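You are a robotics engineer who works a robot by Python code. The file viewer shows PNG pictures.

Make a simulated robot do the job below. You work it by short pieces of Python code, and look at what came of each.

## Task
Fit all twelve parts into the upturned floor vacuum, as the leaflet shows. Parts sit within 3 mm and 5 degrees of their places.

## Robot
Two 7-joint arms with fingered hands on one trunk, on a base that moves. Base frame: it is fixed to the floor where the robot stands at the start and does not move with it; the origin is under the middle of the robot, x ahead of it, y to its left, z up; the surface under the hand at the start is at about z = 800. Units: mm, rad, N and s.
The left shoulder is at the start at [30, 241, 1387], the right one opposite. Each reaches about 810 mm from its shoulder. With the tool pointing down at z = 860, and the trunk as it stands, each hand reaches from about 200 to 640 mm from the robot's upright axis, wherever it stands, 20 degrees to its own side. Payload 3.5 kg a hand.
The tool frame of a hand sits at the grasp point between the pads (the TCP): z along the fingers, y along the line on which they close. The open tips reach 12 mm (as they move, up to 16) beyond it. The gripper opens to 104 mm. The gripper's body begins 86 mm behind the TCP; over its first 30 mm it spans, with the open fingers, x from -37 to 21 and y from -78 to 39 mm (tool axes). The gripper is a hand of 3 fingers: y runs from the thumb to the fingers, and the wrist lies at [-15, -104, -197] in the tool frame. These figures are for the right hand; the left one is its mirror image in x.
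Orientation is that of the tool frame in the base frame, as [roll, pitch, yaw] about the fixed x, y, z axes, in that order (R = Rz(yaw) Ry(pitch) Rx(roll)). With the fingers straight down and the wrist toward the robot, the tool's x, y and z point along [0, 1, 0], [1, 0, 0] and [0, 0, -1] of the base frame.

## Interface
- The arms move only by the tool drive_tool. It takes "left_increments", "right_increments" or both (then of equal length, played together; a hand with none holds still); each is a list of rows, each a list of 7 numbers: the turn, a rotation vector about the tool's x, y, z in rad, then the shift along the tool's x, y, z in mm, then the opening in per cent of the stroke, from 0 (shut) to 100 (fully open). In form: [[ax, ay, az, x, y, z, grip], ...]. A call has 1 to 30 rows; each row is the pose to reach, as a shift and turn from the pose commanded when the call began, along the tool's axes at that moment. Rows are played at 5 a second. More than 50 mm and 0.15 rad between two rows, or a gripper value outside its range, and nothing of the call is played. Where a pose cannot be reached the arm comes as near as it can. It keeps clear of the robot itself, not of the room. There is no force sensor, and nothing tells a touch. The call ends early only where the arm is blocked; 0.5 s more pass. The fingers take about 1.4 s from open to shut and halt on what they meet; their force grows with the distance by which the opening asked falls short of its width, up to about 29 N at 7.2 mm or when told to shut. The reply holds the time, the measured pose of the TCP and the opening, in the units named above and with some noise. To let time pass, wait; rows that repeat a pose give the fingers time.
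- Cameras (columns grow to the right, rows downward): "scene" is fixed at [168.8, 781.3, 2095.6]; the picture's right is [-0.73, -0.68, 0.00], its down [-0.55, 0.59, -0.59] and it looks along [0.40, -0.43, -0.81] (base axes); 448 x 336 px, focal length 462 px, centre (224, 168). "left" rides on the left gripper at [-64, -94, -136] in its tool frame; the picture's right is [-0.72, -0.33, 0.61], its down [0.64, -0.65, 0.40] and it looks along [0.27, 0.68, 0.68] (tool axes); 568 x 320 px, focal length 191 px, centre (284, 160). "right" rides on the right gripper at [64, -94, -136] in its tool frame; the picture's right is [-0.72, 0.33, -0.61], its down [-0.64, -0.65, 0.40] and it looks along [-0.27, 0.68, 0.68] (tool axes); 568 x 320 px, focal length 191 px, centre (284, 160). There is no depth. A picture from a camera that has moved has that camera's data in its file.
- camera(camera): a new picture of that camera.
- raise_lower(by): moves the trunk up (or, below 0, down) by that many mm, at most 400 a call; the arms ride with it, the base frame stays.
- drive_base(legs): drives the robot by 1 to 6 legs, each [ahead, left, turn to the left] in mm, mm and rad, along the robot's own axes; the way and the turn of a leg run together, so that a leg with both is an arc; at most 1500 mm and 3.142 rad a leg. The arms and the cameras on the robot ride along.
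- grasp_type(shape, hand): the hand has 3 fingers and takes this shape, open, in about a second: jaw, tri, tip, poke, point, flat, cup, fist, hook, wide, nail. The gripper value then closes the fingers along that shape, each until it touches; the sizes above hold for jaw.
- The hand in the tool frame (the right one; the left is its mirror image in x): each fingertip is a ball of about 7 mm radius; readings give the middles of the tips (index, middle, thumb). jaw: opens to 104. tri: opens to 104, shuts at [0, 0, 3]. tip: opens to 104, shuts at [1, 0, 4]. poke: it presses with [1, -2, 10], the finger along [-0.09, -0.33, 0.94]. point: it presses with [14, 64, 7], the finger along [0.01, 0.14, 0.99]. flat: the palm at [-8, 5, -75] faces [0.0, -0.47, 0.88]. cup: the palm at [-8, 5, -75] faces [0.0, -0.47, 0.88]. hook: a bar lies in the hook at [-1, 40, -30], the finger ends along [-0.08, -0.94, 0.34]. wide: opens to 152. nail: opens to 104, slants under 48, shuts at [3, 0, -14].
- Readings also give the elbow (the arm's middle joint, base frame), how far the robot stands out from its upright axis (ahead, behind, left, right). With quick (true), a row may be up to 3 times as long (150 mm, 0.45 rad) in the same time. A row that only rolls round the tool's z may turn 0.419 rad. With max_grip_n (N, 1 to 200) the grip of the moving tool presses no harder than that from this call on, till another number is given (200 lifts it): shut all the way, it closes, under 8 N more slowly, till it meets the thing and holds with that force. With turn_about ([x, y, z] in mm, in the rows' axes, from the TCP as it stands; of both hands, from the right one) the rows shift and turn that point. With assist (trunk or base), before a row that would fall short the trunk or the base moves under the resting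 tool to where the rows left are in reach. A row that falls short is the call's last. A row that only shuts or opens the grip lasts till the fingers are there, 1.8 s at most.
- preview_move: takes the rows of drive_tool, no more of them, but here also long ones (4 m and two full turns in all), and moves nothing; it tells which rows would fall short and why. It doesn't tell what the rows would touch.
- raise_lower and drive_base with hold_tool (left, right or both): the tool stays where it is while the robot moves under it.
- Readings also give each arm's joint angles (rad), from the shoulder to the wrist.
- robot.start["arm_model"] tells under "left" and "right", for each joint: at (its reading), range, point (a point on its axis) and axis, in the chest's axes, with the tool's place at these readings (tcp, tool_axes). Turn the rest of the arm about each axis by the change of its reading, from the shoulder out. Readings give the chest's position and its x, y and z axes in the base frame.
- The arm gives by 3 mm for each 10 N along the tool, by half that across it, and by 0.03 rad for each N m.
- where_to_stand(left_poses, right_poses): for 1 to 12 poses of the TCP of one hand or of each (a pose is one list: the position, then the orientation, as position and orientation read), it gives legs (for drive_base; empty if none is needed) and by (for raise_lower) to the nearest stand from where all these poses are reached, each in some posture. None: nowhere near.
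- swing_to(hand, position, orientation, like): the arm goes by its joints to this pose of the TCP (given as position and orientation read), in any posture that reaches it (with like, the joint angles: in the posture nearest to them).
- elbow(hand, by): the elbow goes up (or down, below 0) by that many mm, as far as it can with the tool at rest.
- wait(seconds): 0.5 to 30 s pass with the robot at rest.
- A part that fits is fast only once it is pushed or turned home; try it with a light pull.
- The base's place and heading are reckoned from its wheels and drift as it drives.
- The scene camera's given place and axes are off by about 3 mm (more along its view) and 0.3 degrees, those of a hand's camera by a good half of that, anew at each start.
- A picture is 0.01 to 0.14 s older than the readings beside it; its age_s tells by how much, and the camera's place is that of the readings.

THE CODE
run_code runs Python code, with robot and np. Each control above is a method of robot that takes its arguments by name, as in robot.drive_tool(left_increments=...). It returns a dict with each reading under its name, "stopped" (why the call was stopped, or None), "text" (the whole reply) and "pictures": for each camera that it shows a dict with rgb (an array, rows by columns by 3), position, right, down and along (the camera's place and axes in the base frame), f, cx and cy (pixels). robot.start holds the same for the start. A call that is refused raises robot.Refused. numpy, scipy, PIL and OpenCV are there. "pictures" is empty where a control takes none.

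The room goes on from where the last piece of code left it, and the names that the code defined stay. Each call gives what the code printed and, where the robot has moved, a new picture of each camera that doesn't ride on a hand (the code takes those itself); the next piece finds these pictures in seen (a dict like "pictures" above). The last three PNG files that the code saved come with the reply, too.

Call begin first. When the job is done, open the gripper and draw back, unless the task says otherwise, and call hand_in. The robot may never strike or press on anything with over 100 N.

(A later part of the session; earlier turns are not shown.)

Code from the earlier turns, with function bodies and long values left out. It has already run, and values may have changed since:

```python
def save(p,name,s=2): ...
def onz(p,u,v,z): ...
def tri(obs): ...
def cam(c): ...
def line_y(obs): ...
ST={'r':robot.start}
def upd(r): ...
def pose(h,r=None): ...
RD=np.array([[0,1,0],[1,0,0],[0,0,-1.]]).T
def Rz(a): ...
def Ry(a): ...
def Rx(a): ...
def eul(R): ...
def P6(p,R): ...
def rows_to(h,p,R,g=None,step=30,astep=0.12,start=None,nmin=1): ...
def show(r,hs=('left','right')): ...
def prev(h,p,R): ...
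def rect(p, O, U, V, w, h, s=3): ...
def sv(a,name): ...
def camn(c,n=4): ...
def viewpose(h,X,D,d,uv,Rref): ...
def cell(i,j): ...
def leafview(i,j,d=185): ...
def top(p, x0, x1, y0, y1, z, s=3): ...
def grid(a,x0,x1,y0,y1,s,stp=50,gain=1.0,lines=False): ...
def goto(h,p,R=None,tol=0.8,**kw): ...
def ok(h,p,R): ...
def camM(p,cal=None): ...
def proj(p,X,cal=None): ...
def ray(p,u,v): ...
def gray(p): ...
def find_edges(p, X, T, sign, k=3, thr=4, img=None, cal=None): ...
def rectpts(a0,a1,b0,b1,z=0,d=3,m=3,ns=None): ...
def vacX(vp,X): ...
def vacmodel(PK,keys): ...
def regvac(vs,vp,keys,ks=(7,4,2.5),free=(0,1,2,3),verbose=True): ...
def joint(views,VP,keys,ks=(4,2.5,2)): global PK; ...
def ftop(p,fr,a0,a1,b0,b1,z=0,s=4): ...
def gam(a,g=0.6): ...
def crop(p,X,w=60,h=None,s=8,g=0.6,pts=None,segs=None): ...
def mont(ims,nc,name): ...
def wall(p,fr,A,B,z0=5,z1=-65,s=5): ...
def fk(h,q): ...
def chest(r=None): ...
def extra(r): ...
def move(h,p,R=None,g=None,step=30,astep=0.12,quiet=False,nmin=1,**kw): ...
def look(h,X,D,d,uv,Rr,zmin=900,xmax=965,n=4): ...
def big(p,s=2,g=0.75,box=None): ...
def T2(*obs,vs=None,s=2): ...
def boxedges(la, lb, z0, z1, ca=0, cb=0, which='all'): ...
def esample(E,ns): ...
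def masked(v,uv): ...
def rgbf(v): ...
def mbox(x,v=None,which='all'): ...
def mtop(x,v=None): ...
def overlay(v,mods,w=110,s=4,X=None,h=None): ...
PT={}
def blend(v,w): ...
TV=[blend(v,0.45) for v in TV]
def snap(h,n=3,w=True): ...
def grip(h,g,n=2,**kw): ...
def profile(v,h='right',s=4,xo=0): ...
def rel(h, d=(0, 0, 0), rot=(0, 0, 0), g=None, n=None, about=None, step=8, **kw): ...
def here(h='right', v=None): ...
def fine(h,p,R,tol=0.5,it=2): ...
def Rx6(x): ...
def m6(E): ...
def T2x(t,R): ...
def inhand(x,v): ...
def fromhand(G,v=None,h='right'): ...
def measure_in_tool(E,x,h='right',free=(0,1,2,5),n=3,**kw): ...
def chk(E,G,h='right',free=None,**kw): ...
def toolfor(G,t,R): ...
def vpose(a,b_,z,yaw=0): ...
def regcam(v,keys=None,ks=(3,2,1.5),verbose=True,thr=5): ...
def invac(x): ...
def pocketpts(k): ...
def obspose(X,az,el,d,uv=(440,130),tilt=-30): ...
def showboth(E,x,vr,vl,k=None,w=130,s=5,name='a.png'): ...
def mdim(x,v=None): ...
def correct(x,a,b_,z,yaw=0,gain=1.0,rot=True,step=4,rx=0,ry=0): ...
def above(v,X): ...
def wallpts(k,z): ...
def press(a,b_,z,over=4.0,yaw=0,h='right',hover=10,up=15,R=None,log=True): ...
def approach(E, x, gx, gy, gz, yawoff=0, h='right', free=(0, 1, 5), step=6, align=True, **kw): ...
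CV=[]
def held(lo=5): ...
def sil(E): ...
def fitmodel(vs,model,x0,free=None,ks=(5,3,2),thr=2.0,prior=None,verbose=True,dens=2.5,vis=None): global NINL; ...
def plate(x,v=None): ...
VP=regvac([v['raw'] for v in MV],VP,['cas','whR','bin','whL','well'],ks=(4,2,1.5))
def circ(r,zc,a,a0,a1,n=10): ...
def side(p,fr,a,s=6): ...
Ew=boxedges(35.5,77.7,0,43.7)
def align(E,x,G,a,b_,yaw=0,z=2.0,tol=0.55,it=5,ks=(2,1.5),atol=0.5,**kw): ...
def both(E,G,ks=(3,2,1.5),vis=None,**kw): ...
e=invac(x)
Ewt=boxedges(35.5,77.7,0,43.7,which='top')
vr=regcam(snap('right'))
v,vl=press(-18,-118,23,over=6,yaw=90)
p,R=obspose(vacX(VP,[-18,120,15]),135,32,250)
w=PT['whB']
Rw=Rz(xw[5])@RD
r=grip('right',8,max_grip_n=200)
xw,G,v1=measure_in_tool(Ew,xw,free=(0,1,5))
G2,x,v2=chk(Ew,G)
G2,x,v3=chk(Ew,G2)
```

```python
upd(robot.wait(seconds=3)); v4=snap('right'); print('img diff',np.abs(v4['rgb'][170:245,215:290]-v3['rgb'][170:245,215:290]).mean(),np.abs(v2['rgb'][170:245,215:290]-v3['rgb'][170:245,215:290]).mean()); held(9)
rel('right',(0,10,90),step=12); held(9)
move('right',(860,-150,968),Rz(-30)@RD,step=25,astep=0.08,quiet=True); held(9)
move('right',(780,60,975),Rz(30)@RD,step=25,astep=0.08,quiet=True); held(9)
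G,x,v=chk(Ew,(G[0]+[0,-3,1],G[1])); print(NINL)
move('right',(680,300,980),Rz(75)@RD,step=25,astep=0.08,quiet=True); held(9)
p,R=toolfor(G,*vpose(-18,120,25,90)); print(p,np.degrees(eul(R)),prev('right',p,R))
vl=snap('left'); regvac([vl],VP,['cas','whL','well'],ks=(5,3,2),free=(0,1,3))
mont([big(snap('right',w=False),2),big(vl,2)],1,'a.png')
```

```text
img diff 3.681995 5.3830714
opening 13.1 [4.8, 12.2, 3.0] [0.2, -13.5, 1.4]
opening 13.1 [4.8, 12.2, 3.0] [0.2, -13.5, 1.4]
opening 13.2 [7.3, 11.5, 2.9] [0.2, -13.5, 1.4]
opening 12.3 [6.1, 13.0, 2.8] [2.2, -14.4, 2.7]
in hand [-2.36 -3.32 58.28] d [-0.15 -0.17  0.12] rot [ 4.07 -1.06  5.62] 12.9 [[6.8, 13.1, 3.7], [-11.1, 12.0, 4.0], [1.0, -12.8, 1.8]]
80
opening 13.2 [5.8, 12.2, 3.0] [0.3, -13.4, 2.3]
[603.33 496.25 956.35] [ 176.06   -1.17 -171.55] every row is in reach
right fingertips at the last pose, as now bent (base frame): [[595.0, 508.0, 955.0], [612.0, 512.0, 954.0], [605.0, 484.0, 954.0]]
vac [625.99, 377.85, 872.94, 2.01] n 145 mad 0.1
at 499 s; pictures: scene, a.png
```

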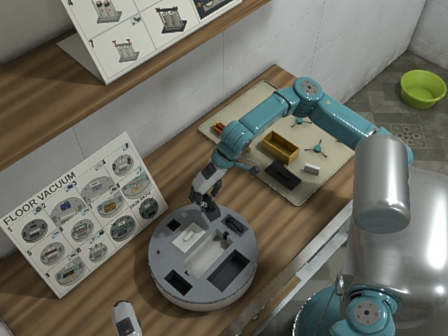

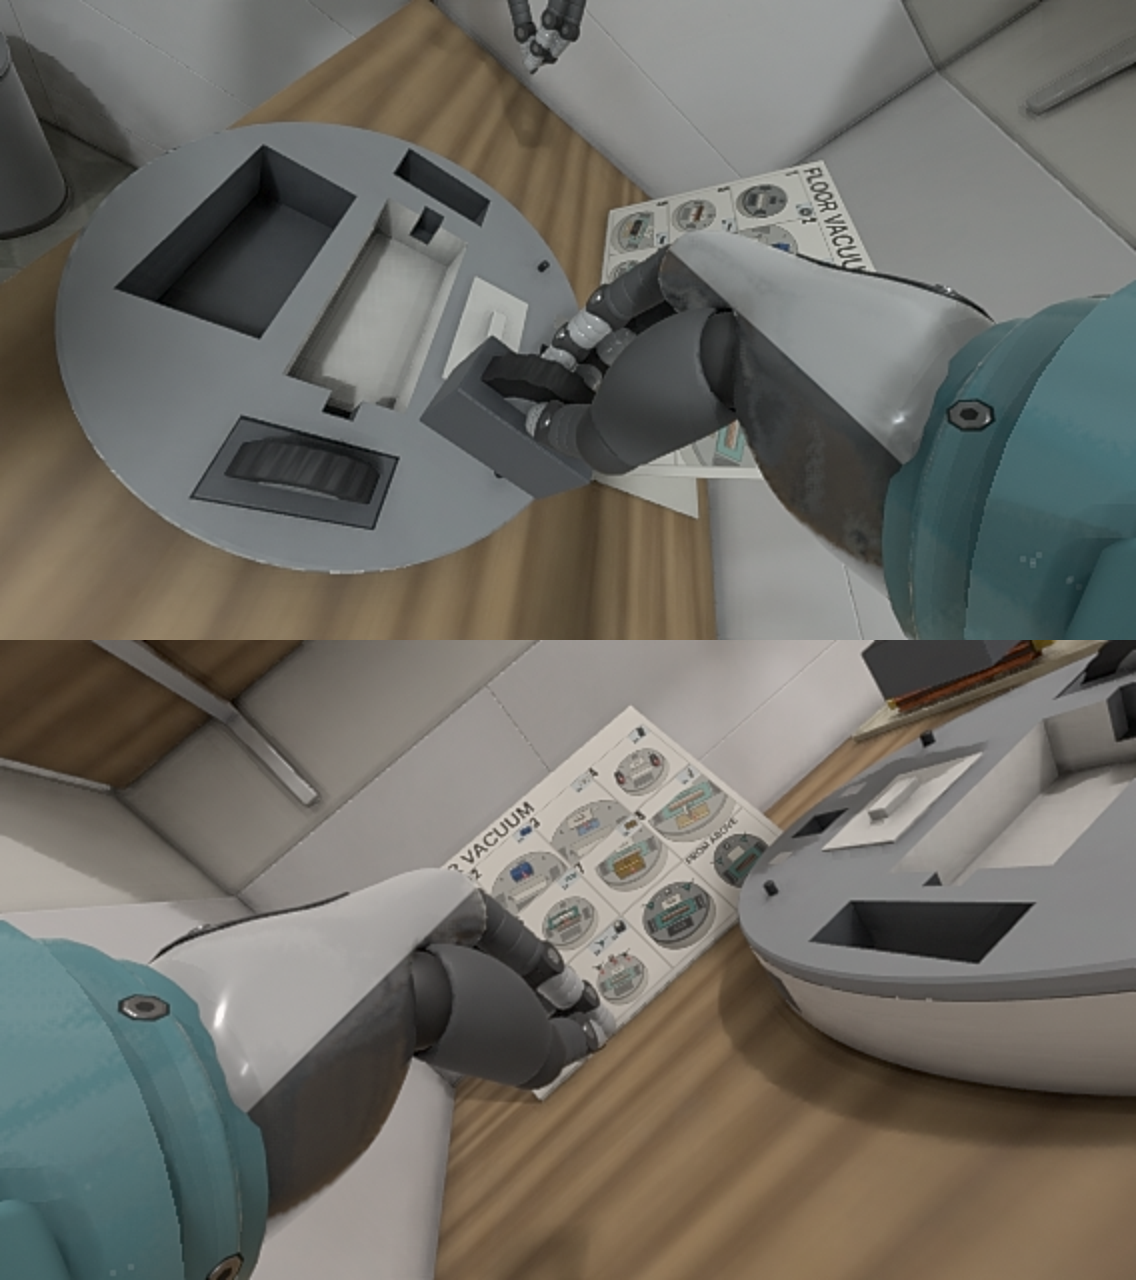

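```python
move('right',p,R,step=22,astep=0.08)
x,G,vr,vl=both(Ew,G,ks=(5,3,2,1.5))
x,G,vr,vl=align(Ew,x,G,-18.05,120,90,z=3.0,tol=0.6,it=3,atol=1.0)
print(ST['r']['right_fingertips'])
showboth(Ew,x,vr,vl,w=160,s=4)
```

```text
right at [602.  495.7 955.6] err [-1.33 -0.55 -0.75] ang [ 0.2  0.1 -0.2] open 13.5 elb [535.6, 125.7, 1101.2] q [2.02, -0.42, -1.52, 0.42, 1.98, -1.06, -0.48]
in vac [-17.3  117.65  25.83  -0.38   1.58  94.16] inl 215 reg 106 112 in hand [-3.71 -5.41 57.95] open 13.5
in vac [-16.42 121.24   6.02  -0.41  -0.66  86.4 ] inl 203 reg 106 102 in hand [-3.85 -5.08 58.33] open 12.3
in vac [-17.98 121.34   2.76  -0.12  -0.44  90.28] inl 188 reg 105 98 in hand [-3.89 -4.94 58.64] open 12.1
in vac [-18.16 119.16   3.18  -0.52  -0.11  90.55] inl 174 reg 103 95 in hand [-4.27 -5.34 58.8 ] open 12.1
in vac [-17.65 119.29   2.94  -0.27  -0.13  91.19] inl 176 reg 103 95 in hand [-5.01 -5.35 58.92] open 12.1
[[4.6, 12.8, 1.8], [-10.2, 11.5, 4.2], [-0.2, -14.4, 3.5]]
at 507 s; pictures: scene, a.png
```

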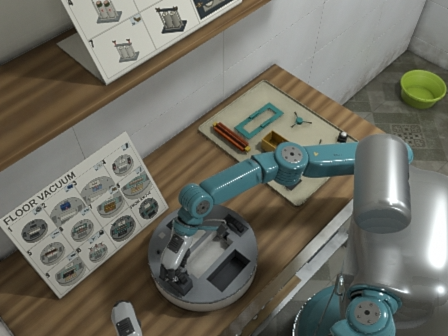

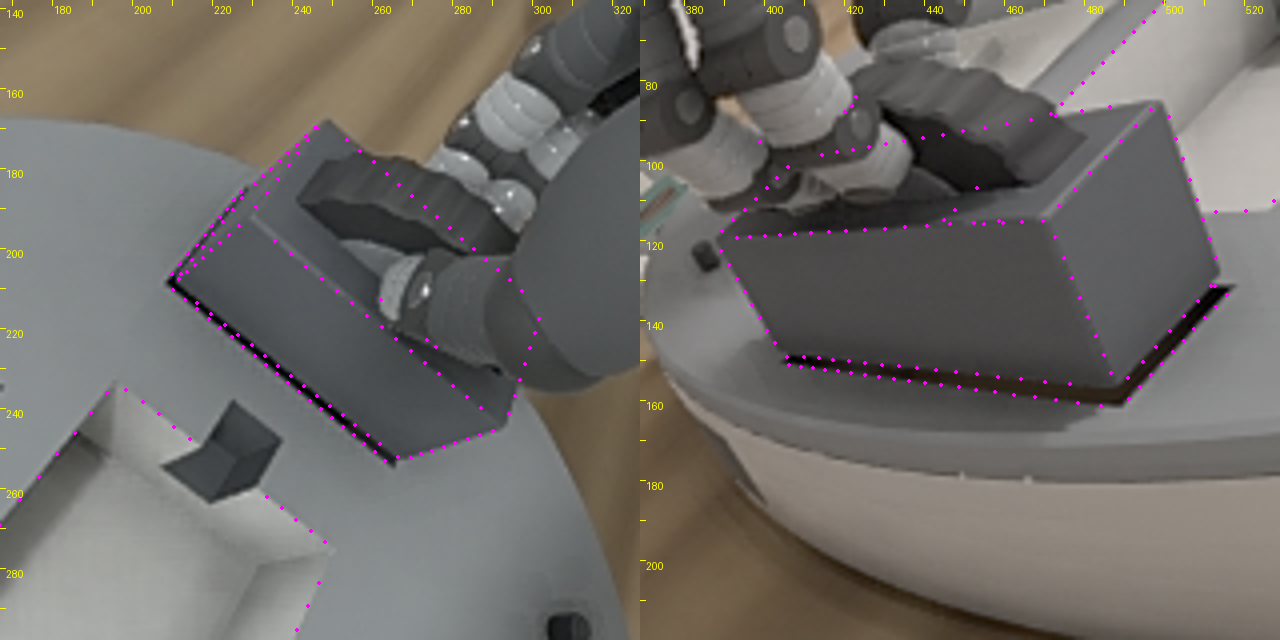

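```python
def okfit(e,a,b_,yaw,ha,hb,ca,cb):
    dy=np.radians(abs((e[5]-yaw+180)%360-180))
    return abs(e[0]-a)+hb*dy<ca and abs(e[1]-b_)+ha*dy<cb
for i in range(3):
    correct(x,-18.05,120,2.0,90,gain=0.65); x,G,vr,vl=both(Ew,G,ks=(2,1.5)); e=invac(x)
    if okfit(e,-18.05,120,90,39,18,0.75,1.0): break
rel('right',(0,0,-4-e[2]),step=1.5)
x,G,vr,vl=both(Ew,G,vis=above)
showboth(Ew,x,vr,vl,w=160,s=4)
```

```text
in vac [-18.36 119.83   1.91   0.05   0.26  90.52] inl 166 reg 101 95 in hand [-4.73 -5.55 59.11] open 12.5
in vac [-17.98 119.65  -2.6   -0.21   0.83  90.41] inl 136 reg 101 98 in hand [-4.69 -6.07 58.75] open 12.5
at 510 s; pictures: scene, a.png
```

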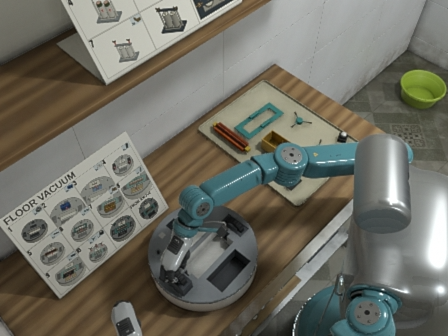

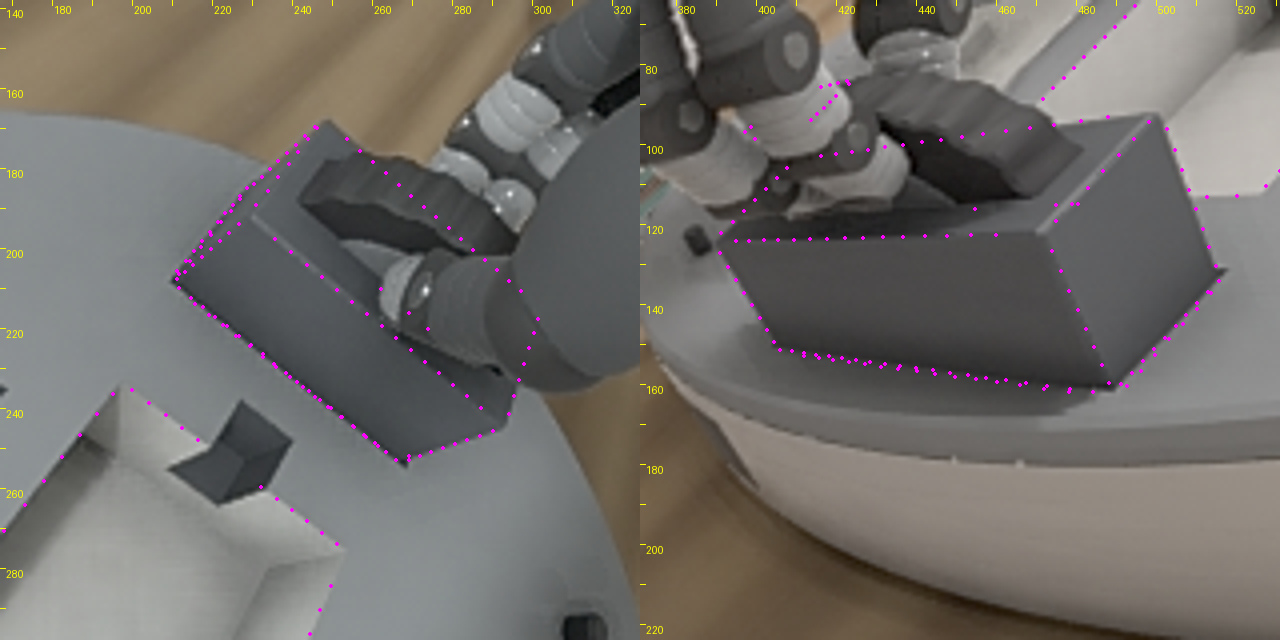

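```python
def descend(E,x,G,a,b_,zs,htop,gain=0.7):
    for z in zs:
        e=invac(x); t=e[:3]+Rx6(e)@[0,0,htop]
        rel('right',Rz(VP[3])@[(a-t[0])*gain,(b_-t[1])*gain,z-e[2]],step=3)
        x,G,vr,vl=both(E,G,vis=above)
        if invac(x)[2]>z+4: print('lagging'); break
    return x,G,vr,vl
x,G,vr,vl=descend(Ew,x,G,-18.05,120,(-12,-22,-31,-39),43)
e=invac(x)
if e[2]<-35:
    rel('right',(0,0,-46.5-e[2]),step=2)
    grip('right',28); rel('right',(0,0,40),step=10)
    vr=regcam(snap('right'));vl=regcam(snap('left',w=False))
    x=fitmodel([vr,vl],m6(Ewt),np.r_[vacX(VP,[-18,120,-43.7]),0,0,VP[3]+90],ks=(2,1.5)); print(invac(x))
mont([crop(q,vacX(VP,[-18,120,5]),w=160,s=4) for q in (vr,vl)],2,'a.png')
```

```text
in vac [-18.18 119.79 -12.05   0.04   0.35  90.48] inl 124 reg 98 104 in hand [-4.77 -5.71 58.62] open 12.5
in vac [-18.02 119.49 -20.52   0.08   0.83  90.19] inl 102 reg 99 106 in hand [-4.06 -5.8  58.11] open 13.1
in vac [-18.2  120.73 -28.62  -0.    -0.12  91.1 ] inl 93 reg 99 109 in hand [-3.67 -4.94 57.7 ] open 13.0
in vac [-19.78 120.83 -36.3    0.48  -1.01  90.95] inl 79 reg 98 108 in hand [-2.82 -4.56 58.11] open 13.4
 reg right [ 0.05  0.6  -0.38  0.64 -0.15 -0.93] n 106 inl 94 mad 0.17
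 reg left [-0.02  0.07  0.6   0.27  0.92  0.25] n 128 inl 100 mad 0.11
[606.59, 490.66, 828.2, -1.34, 6.07, 91.31] n 123 inl 83 mad 0.24 sd [0.32, 0.64, 0.17, 0.33, 0.74, 0.32]
[-16.01 113.49 -44.74  -1.34   6.07  89.3 ]
at 522 s; pictures: scene, a.png
```

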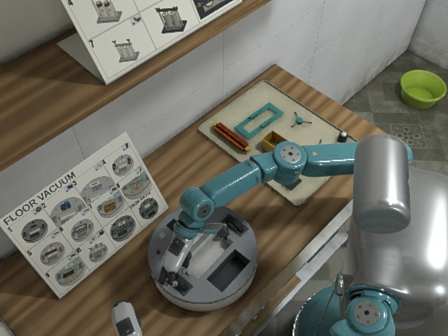

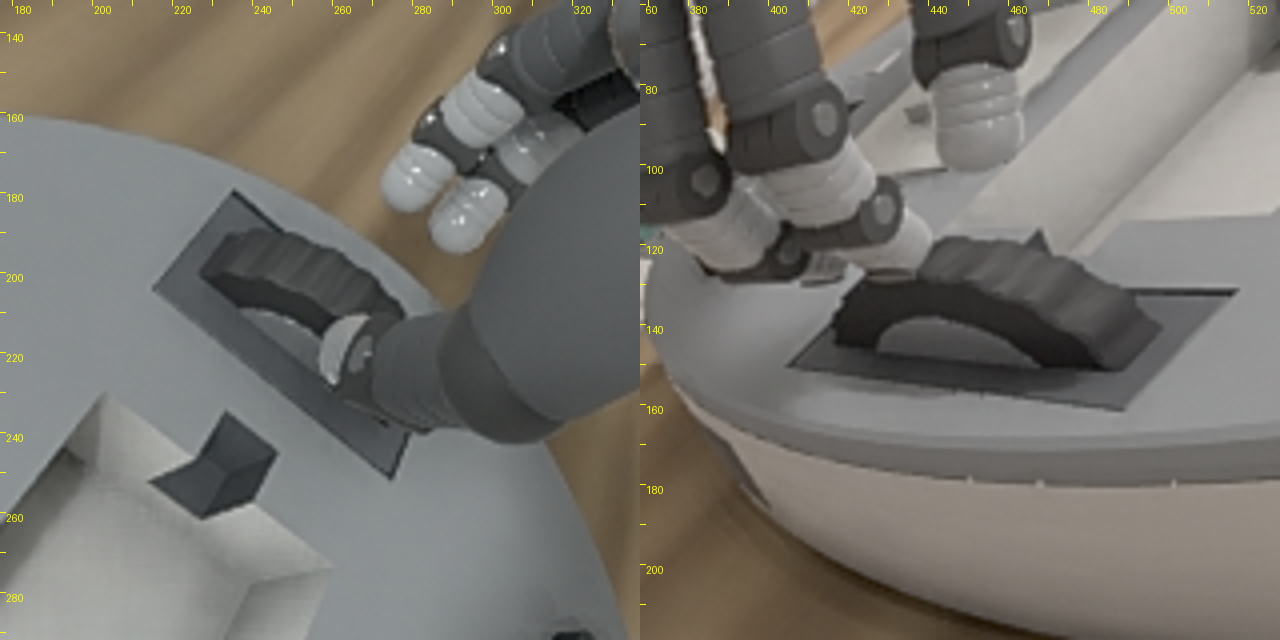

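```python
rel('right',(0,0,15),step=15)
upd(robot.grasp_type(shape='poke',hand='right'))
v,vl=press(-18,122,23,over=6,yaw=90)
rel('right',(20,-60,30),step=20)
upd(robot.grasp_type(shape='jaw',hand='right')); grip('right',0.5,max_grip_n=200)
move('right',(760,100,960),Rz(20)@RD,quiet=True)
RV=[]
for X,D,d,uv,Rr in [((830,-15,825),(1,0.02,-0.75),215,(150,120),Rz(-35)@Ry(-20)@RD),((880,-15,825),(0.15,0.0,-1),230,(140,190),Rz(0)@RD),((890,-15,825),(0.3,-0.8,-1),240,(150,140),Rz(-60)@RD),((890,-15,825),(0.1,0.9,-1),250,(150,140),Rz(45)@RD)]:
    v=look('right',X,D,d,uv,Rr,zmin=872,xmax=985)
    if v: RV.append(v); rel('right',(0,0,25),step=25)
mont([big(v,2,box=(0,0,330,320)) for v in RV],2,'a.png')
```

```text
tip bottom at [-19.75 115.44  26.28] asked 17 tip [2.2, -0.8, 1.2]
view [ 752.96 -123.88  847.7 ] [162.  -7.  64.] unsafe
view [922.4  -99.34 916.59] [-173.    8.   89.] elb [625.9, -259.7, 1135.8]
view [784.58 -16.23 922.68] [164.  15.  16.] elb [639.1, -88.8, 1181.7]
view [ 977.67 -124.24  880.55] [171. -10. 139.] elb [644.2, -240.5, 1057.8]
at 554 s; pictures: scene, a.png
```

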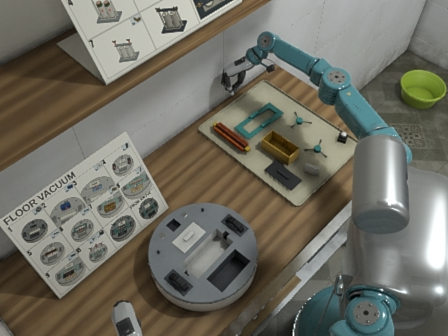

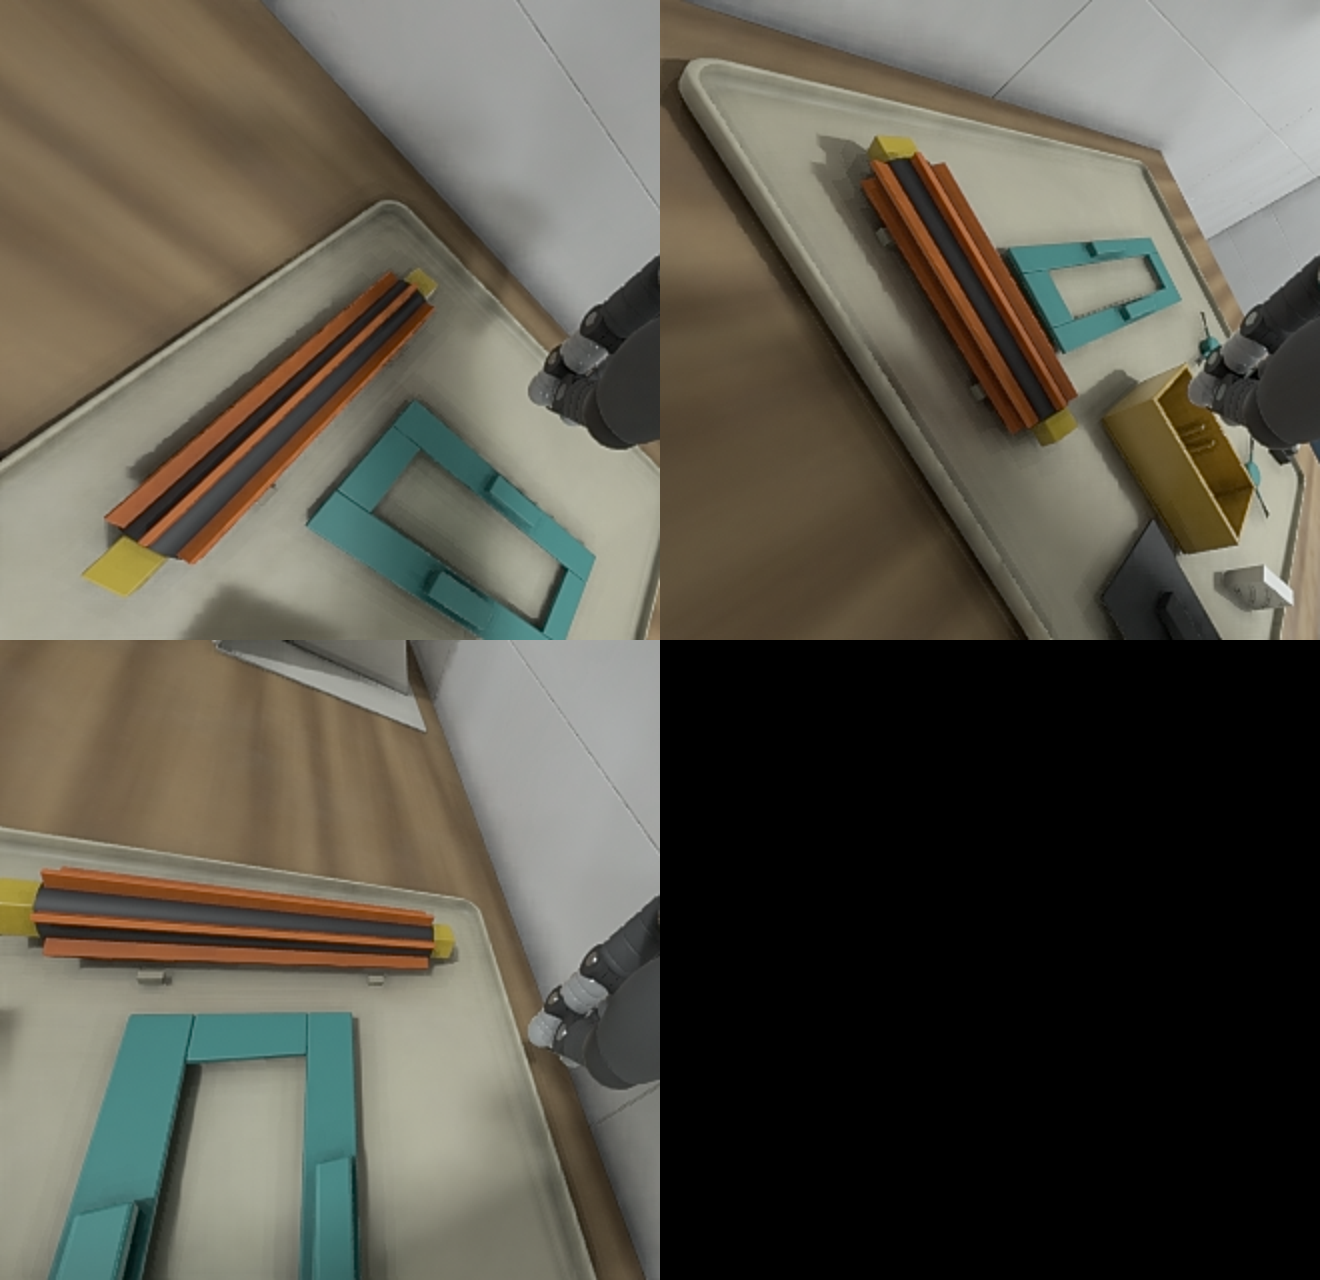

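```python
AV=RV+[TV[3],TV[12],TV[7],TV[11],CV[1]]
print('near outer top');T2((0,82,574),(3,138,453),(4,219,52),vs=AV);T2((0,124,595),(3,199,461),(4,247,95),vs=AV)
print('far');T2((0,419,268),(1,216,136),vs=AV);T2((0,437,286),(1,252,140),vs=AV)
def rollm(x,v=None):
    # x: pose6, half outer length, block length, block side
    L_,l,s_=x[6:9]
    E=boxedges(s_,l,-s_/2,s_/2,cb=L_-l/2)+boxedges(s_,l,-s_/2,s_/2,cb=-(L_-l/2))
    E=[e for e in E if not (abs(abs(e[0][1])-(L_-l))<1e-6 and abs(abs(e[1][1])-(L_-l))<1e-6)]
    return E,Rx6(x),np.array(x[:3])
ims=[np.array(grid(gam(top(v,780,1000,-60,30,831,4),.7),780,1000,-60,30,4,stp=10)) for v in (RV[0],RV[1],RV[2])]
mont(ims,3,'a.png')
```

```text
near outer top
[794.59 -10.93 826.6 ] 1.9
[793.69 -27.26 824.87] 3.8
far
[970.84 -16.95 828.96] 0.7
[969.12 -31.88 831.45] 0.3
at 554 s; pictures: a.png
```

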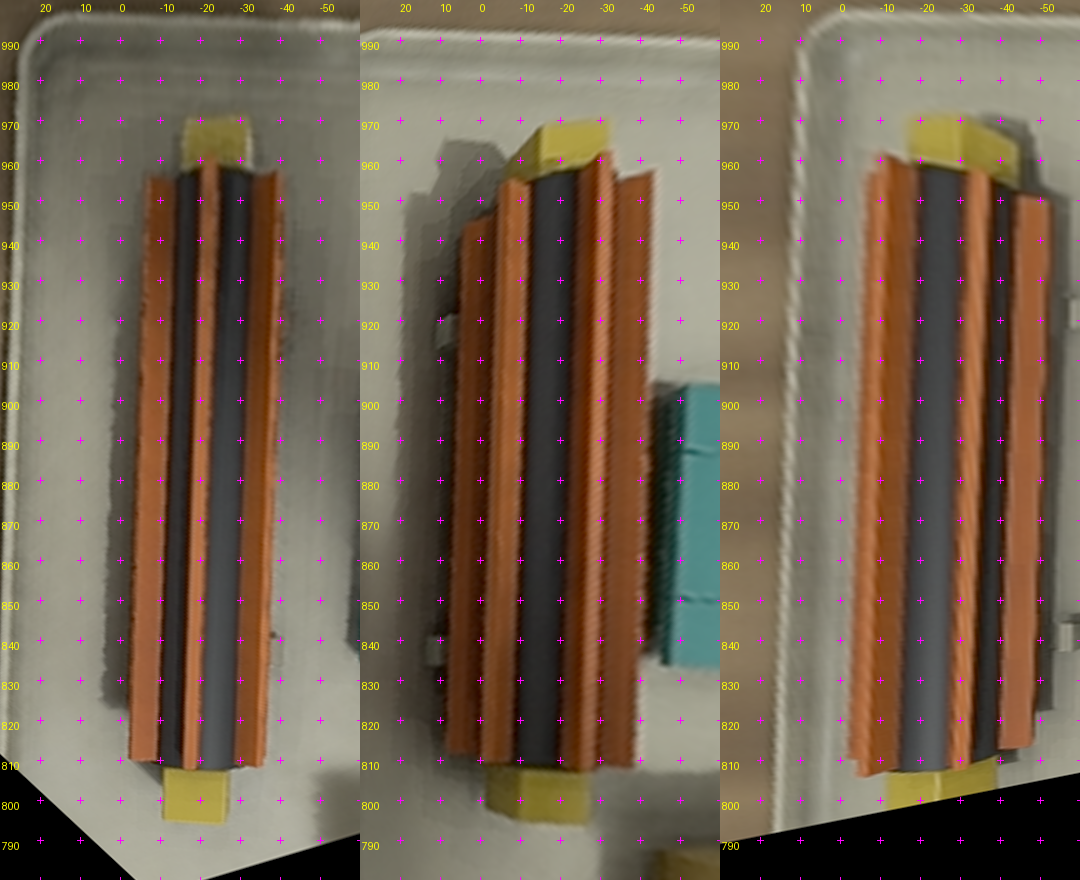

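```python
def rollm(x,v=None):
    L_,l,s_,r_,t_=x[6:11]
    E=boxedges(s_,l,-s_/2,s_/2,cb=L_-l/2)+boxedges(s_,l,-s_/2,s_/2,cb=-(L_-l/2))
    E=[e for e in E if not (abs(abs(e[0][1])-(L_-l))<1e-6 and abs(abs(e[1][1])-(L_-l))<1e-6)]
    for th in (0,60,-60):
        R=Ry(th); n=R@[0,0,1.];tg=R@[1.,0,0]
        for s in (1,-1):
            c=n*r_+tg*s*t_/2
            E.append((c+[0,-(L_-l),0],c+[0,L_-l,0],n*(2 if th else 1),tg*s))
    return E,Rx6(x),np.array(x[:3])
def rollvis(xr):
    def f(v,X):
        # hide points that the roller's body covers
        R=Rx6(xr); P=(X-xr[:3])@R; o=(camM(v)[0]-xr[:3])@R; d=o-P; d/=np.linalg.norm(d,axis=1)[:,None]
        hid=np.zeros(len(X),bool)
        for s in np.arange(2,70,2.):
            Q=P+d*s; hid|=(np.abs(Q[:,1])<74.5)&(np.hypot(Q[:,0],Q[:,2])<16.5)
        return ~hid
    return f
xr=np.array([883,-21.2,823,0,0,88.2,87.7,13,15,19,3.5])
xr=fitmodel(AV,rollm,xr,free=[0,1,2,3,4,5,6,8,9,10],ks=(2.5,1.5,1.2),vis=rollvis(xr),dens=2.5)
mont([overlay(v,[(rollm,xr)],w=210,s=3) for v in AV[:4]],2,'a.png')
for az,el in ((100,38),(108,38)):
    p,R=obspose(vacX(VP,[-18,15,10]),az,el,250); print(p,prev('left',p,R)[:100])
```

```text
[882.45, -22.55, 823.38, -0.08, 9.45, 88.32, 87.92, 13.0, 15.45, 18.93, 3.37] n 1673 inl 1195 mad 0.28 sd [0.13, 0.05, 0.06, 0.06, 0.18, 0.04, 0.13, 0.13, 0.04, 0.07]
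[705.22 510.06 945.33] every row is in reach
left fingertips at the last pose, as now bent (base frame): [[701.0, 500.0, 94
[687.86 522.43 945.33] every row is in reach
left fingertips at the last pose, as now bent (base frame): [[685.0, 512.0, 94
at 554 s; pictures: scene, a.png
```

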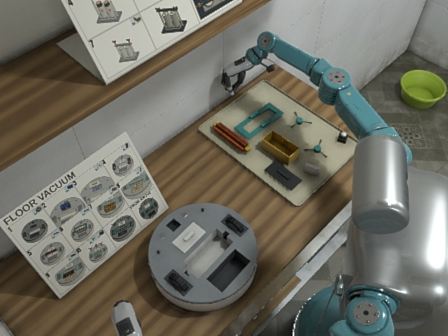

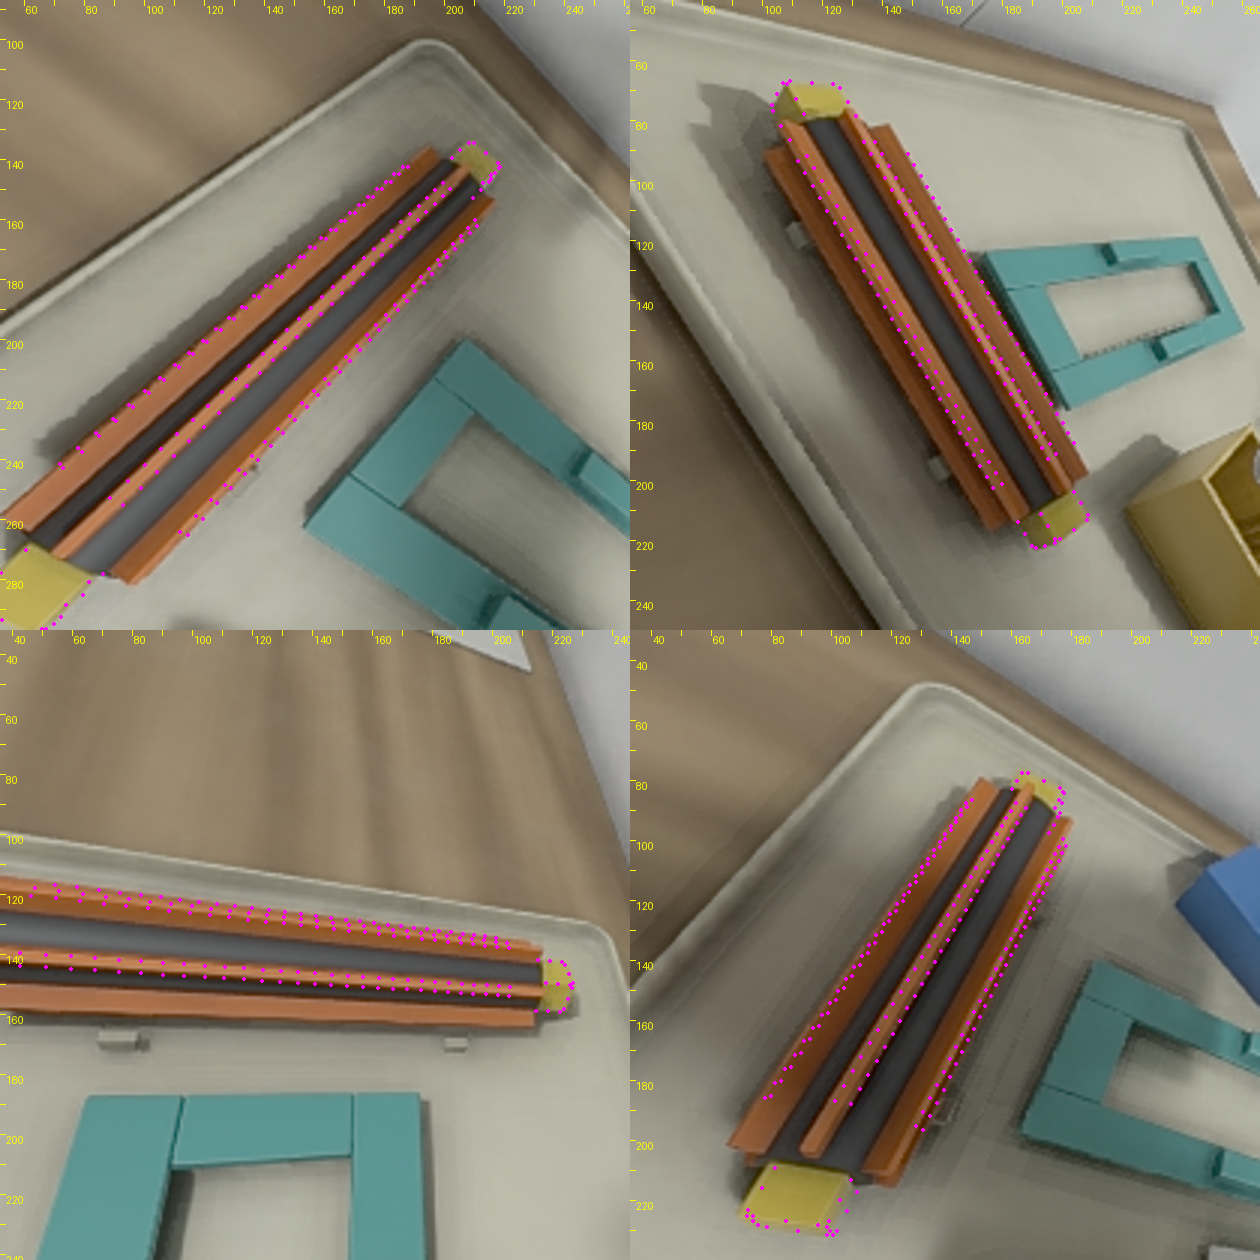

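```python
def blockm(x,v=None):
    E,R,t=rollm(np.r_[x[:9],19,3.4]); return E[:-6],R,t
AV2=AV+[TV[2],TV[6],TV[8]]
for r0 in (0,9):
    xb_=fitmodel(AV2,blockm,np.r_[xr[:4],r0,xr[5:9]],free=[0,1,2,3,4,5,6,8],ks=(2,1.5,1.2),vis=rollvis(xr),dens=1.2)
ims=[]
for i,sg in ((0,1),(1,1),(3,1),(4,1),(5,1),(6,1),(1,-1),(2,-1),(0,-1)):
    ims.append(overlay(AV[i],[(blockm,xb_)],w=44,s=10,X=xb_[:3]+Rx6(xb_)@[0,82*sg,0]))
mont(ims,3,'a.png')
```

```text
[882.61, -22.54, 823.26, -0.02, 8.33, 88.43, 87.97, 13.0, 15.43] n 751 inl 522 mad 0.3 sd [0.07, 0.07, 0.09, 0.06, 0.39, 0.05, 0.08, 0.09]
[882.62, -22.53, 823.25, -0.02, 8.33, 88.43, 87.97, 13.0, 15.43] n 752 inl 523 mad 0.31 sd [0.07, 0.07, 0.09, 0.06, 0.39, 0.05, 0.08, 0.08]
at 554 s; pictures: a.png
```

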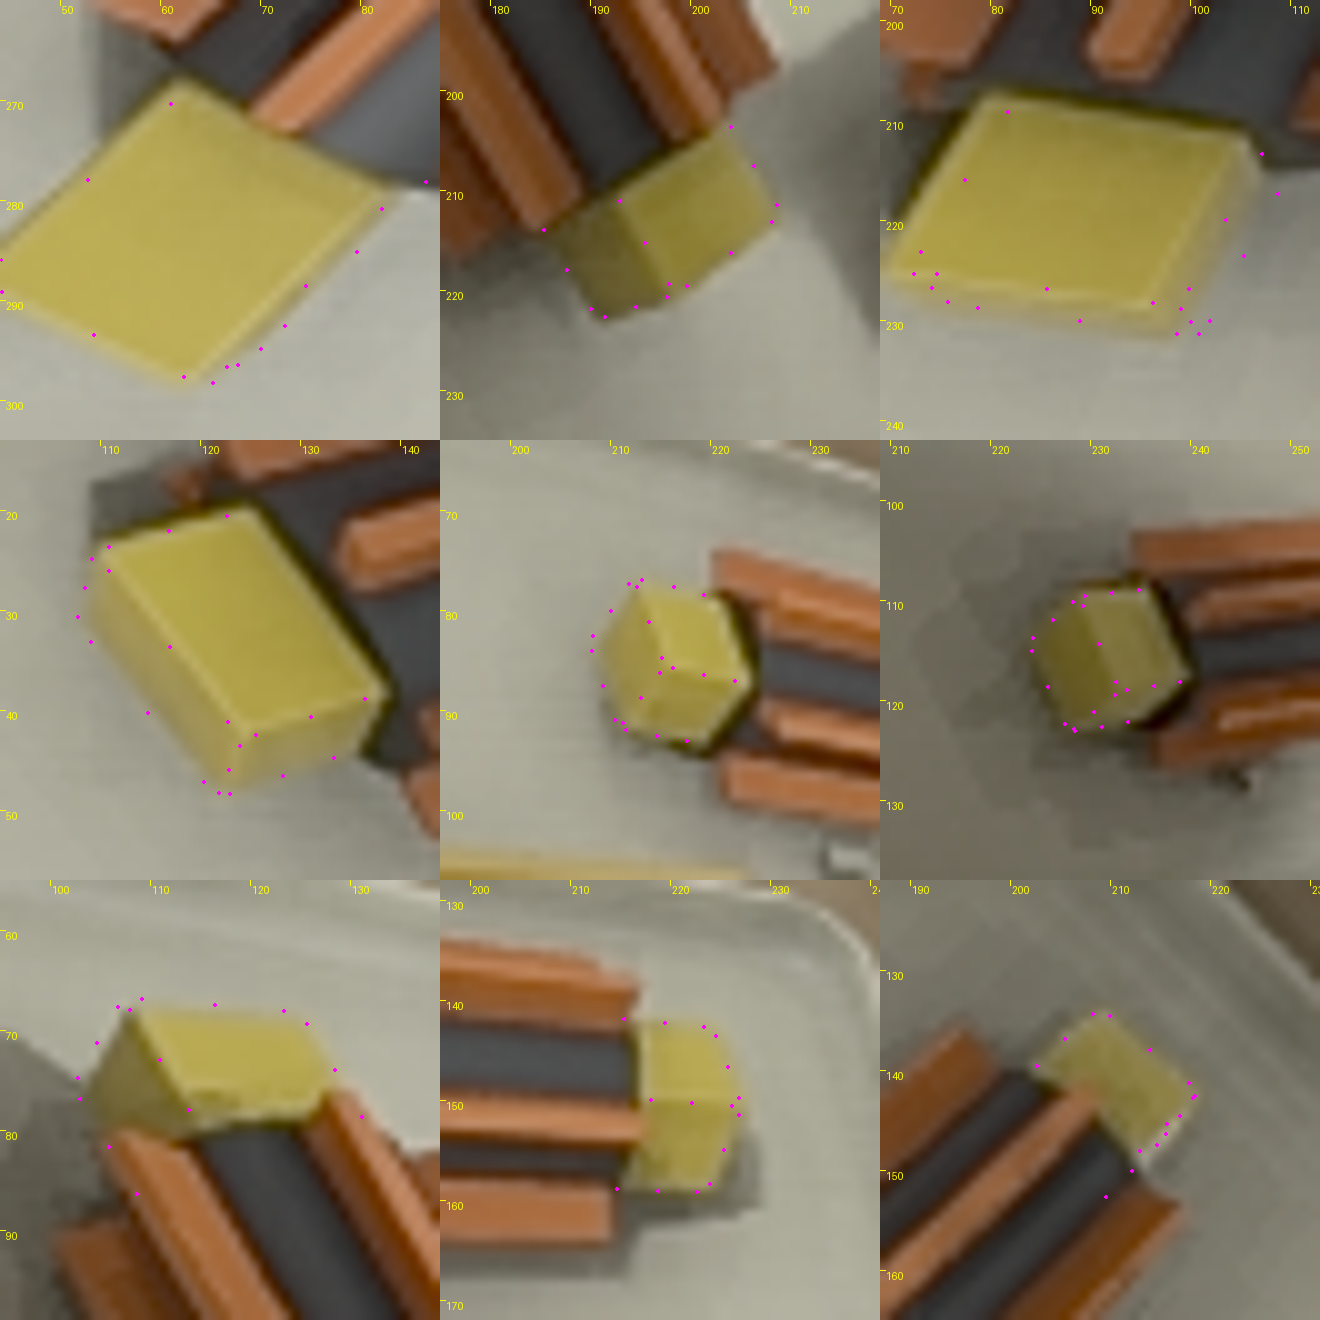

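```python
p,R=obspose(vacX(VP,[-18,15,10]),102,38,250)
move('left',p+[0,30,20],R,quiet=True); move('left',p,R)
xr=np.r_[xb_[:4],8.7,xb_[5],87.8,13,15.2,18.9,3.4]
Er=rollm(xr)[0]; x=xr[:6].copy()
Rg=Rx6(x)@RD
grip('right',50,max_grip_n=200)
pg=x[:3]-Rg@[-2.3,0,3.8]
print(pg,prev('right',pg,Rg)[:150])
move('right',pg+Rg@[0,0,-90],Rg,quiet=True); goto('right',pg+Rg@[0,0,-40],Rg,quiet=False)
v=snap('right'); x=fitmodel([v],m6(Er),x,free=[0,1,5],ks=(2.5,1.5),vis=rollvis(x)); G=inhand(x,v); print(G[0])
mont([big(v,2),overlay(v,[(m6(Er),x)],w=200,s=3)],1,'a.png')
```

```text
!! ['left hand out of reach, approached as far as the arm can: row 5 (row 5: the arm is stretched; short by 13.0 mm and 0.052 rad)'] None
left at [701.5 513.2 942.3] err [ 0.46 -0.17 -3.03] ang [0.3 0.2 0. ] open 0.1 elb [366.7, 530.1, 1039.8] q [1.74, 0.43, -0.94, 0.57, 2.02, -1.47, -1.2]
[880.33 -21.89 827.  ] every row is in reach
right fingertips at the last pose, as now bent (base frame): [[873.0, 11.0, 816.0], [890.0, 10.0, 816.0], [878.0, -56.0, 827.0]]
right at [879.1 -16.7 865.5] err [-1.39 -0.86 -1.04] ang [0.1 0.1 0.3] open 50.6 elb [651.0, -228.3, 1087.6] q [2.06, 0.9, -1.86, 1.09, 2.16, -1.24, -1.01]
[883.27, -23.27, 823.25, -0.02, 8.7, 88.2] n 181 inl 130 mad 0.27 sd [0.12, 0.09, 0.09]
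[-3.19  1.2  42.69]
at 562 s; pictures: scene, a.png
```

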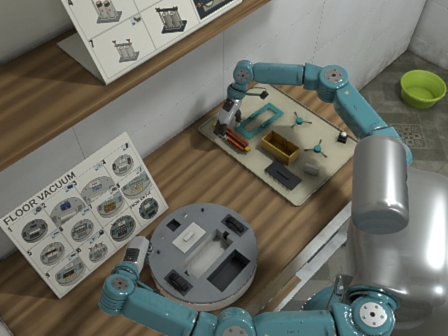

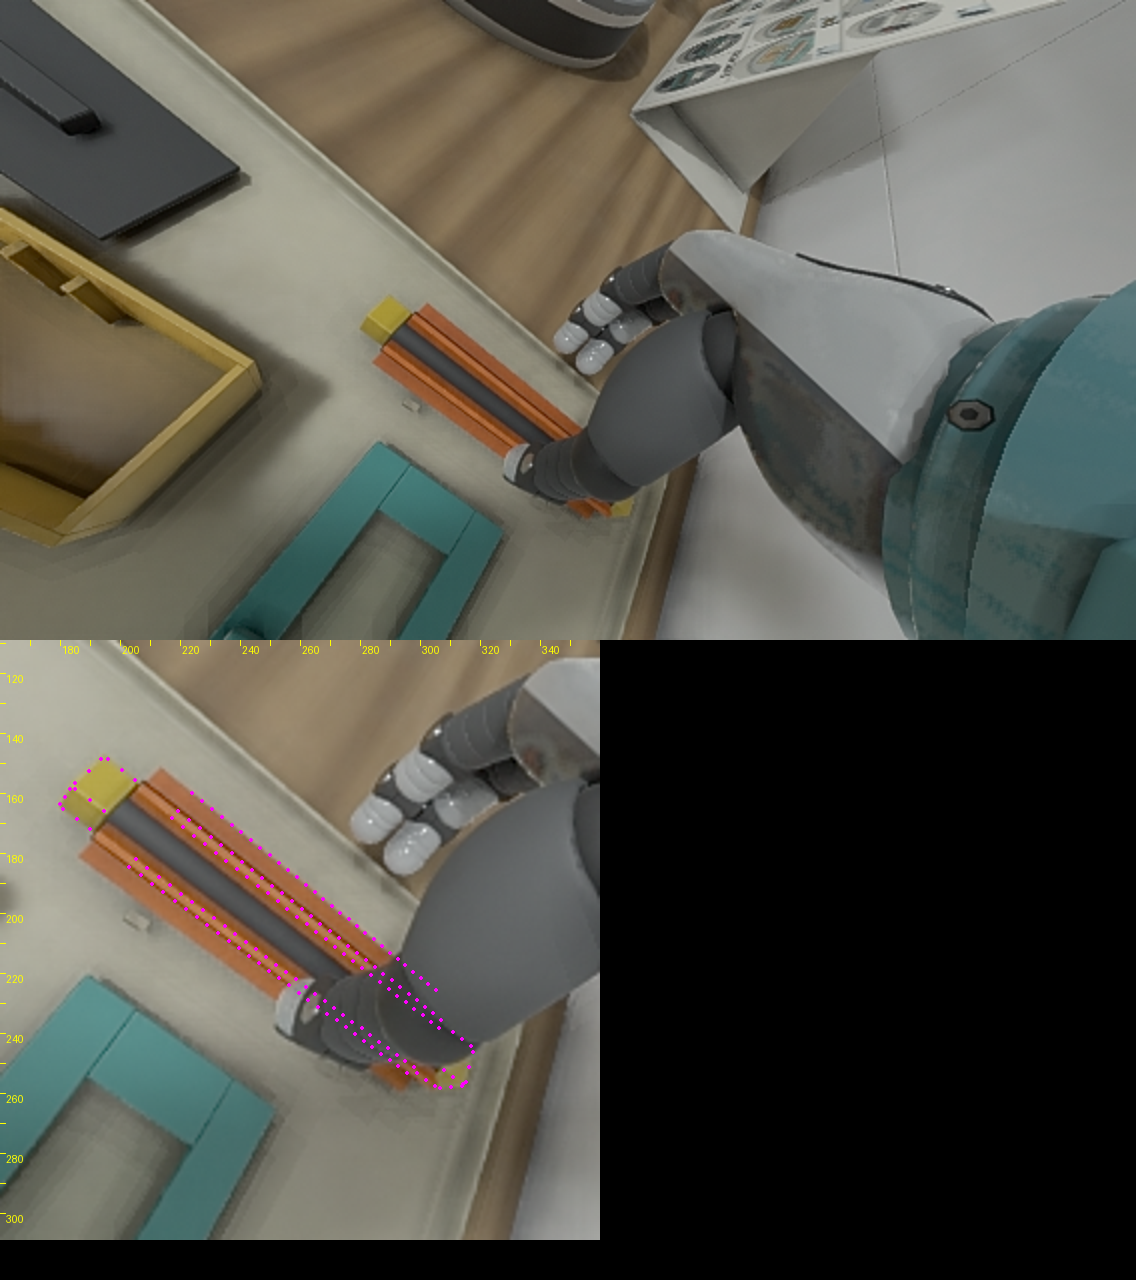

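```python
grip('right',45)
tp,tR=here('right',v)
rel('right',tR@(G[0]-[-1.5,0,20]),step=6)
v=snap('right'); x=fitmodel([v],m6(Er),x,free=[0,1],ks=(2.5,1.5),vis=rollvis(x)); G=inhand(x,v); print(G[0])
tp,tR=here('right',v)
rel('right',tR@(G[0]-[-1.5,0,3.0]),step=4)
v0=snap('right'); x=fitmodel([v0],m6(Er),x,free=[0,1],ks=(2.5,1.5),vis=rollvis(x)); G=inhand(x,v0); print(G[0],ST['r']['right_fingertips'])
r=grip('right',31); print(r['right_opening'],r['right_fingertips'])
v1=snap('right'); print(ST['r']['right_opening'],ST['r']['right_fingertips'])
mont([overlay(q,[(m6(Er),x)],w=200,s=3) for q in (v0,v1)],2,'a.png')
```

```text
[883.63, -21.85, 823.25, -0.02, 8.7, 88.2] n 147 inl 113 mad 0.23 sd [0.11, 0.08]
[-0.65  0.22 21.24]
[883.56, -22.72, 823.25, -0.02, 8.7, 88.2] n 136 inl 108 mad 0.28 sd [0.1, 0.08]
[-1.58  1.86  1.45] [[5.7, 29.4, 4.1], [-10.7, 29.7, 4.3], [0.3, -31.3, 2.8]]
32.4 [[6.2, 23.8, 4.3], [-10.9, 22.4, 3.8], [-0.1, -25.0, 2.8]]
33.3 [[6.2, 23.8, 4.3], [-11.6, 23.9, 3.9], [-0.1, -25.0, 2.8]]
at 568 s; pictures: scene, a.png
```

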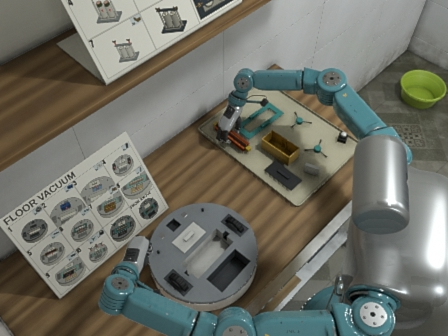

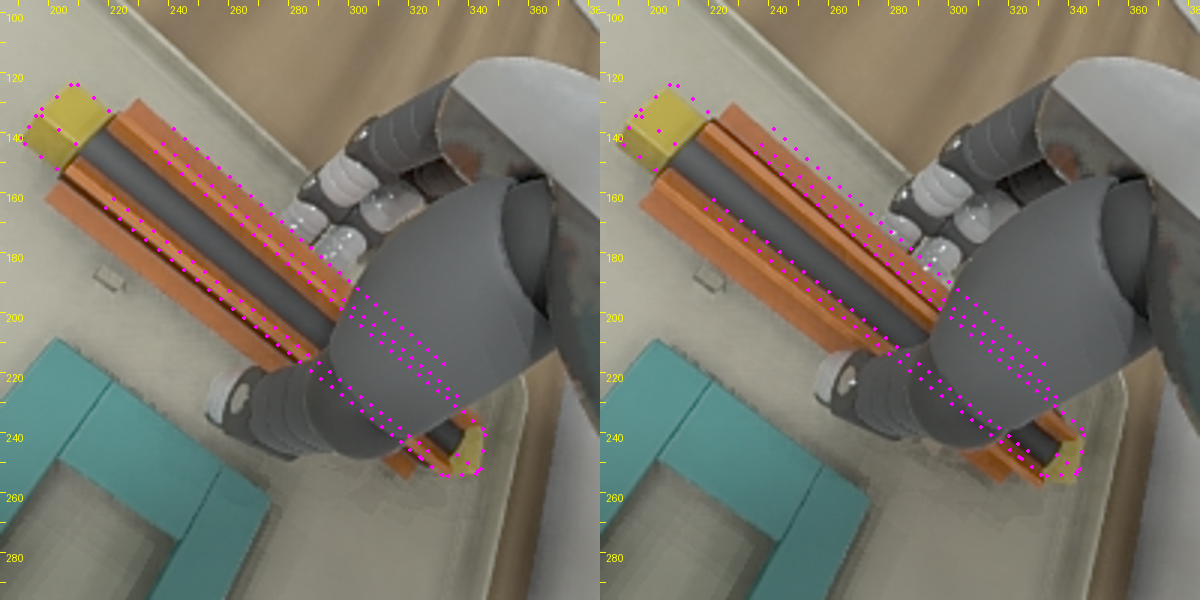

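```python
x1=x.copy(); x1[4]=2; x1[1]-=2
x1=fitmodel([v1],m6(Er),x1,free=[0,1,4,5],ks=(3,2,1.5),vis=rollvis(x1)); G=inhand(x1,v1); print(G[0])
rel('right',(0,0,10),step=3); held(25)
G2,x,v2=chk(Er,G,vis=rollvis(fromhand(G))); upd(robot.wait(seconds=3)); G2,x,v3=chk(Er,G2,vis=rollvis(x)); print(x,NINL)
mont([overlay(q,[(m6(Er),fromhand(G2,q))],w=200,s=3) for q in (v1,v3)],2,'a.png')
```

```text
[883.45, -25.05, 823.25, -0.02, 1.73, 88.11] n 138 inl 107 mad 0.15 sd [0.11, 0.1, 0.39, 0.08]
[-1.53 -0.53  2.02]
opening 32.5 [6.2, 23.8, 4.3] [-0.1, -25.0, 2.8]
in hand [-1.28  0.13  2.48] d [0.25 0.65 0.46] rot [ 0.29 -0.86  0.61] 34.5 [[6.2, 23.8, 4.3], [-10.4, 23.5, 4.6], [0.5, -25.0, 2.0]]
in hand [-1.09  0.99  3.98] d [0.19 0.86 1.5 ] rot [-1.62  0.69  0.87] 32.7 [[6.2, 23.8, 4.3], [-10.4, 23.5, 4.6], [-0.6, -24.7, 2.9]]
[883.33 -23.97 829.77  -0.41   0.48  86.59] 115
at 574 s; pictures: scene, a.png
```

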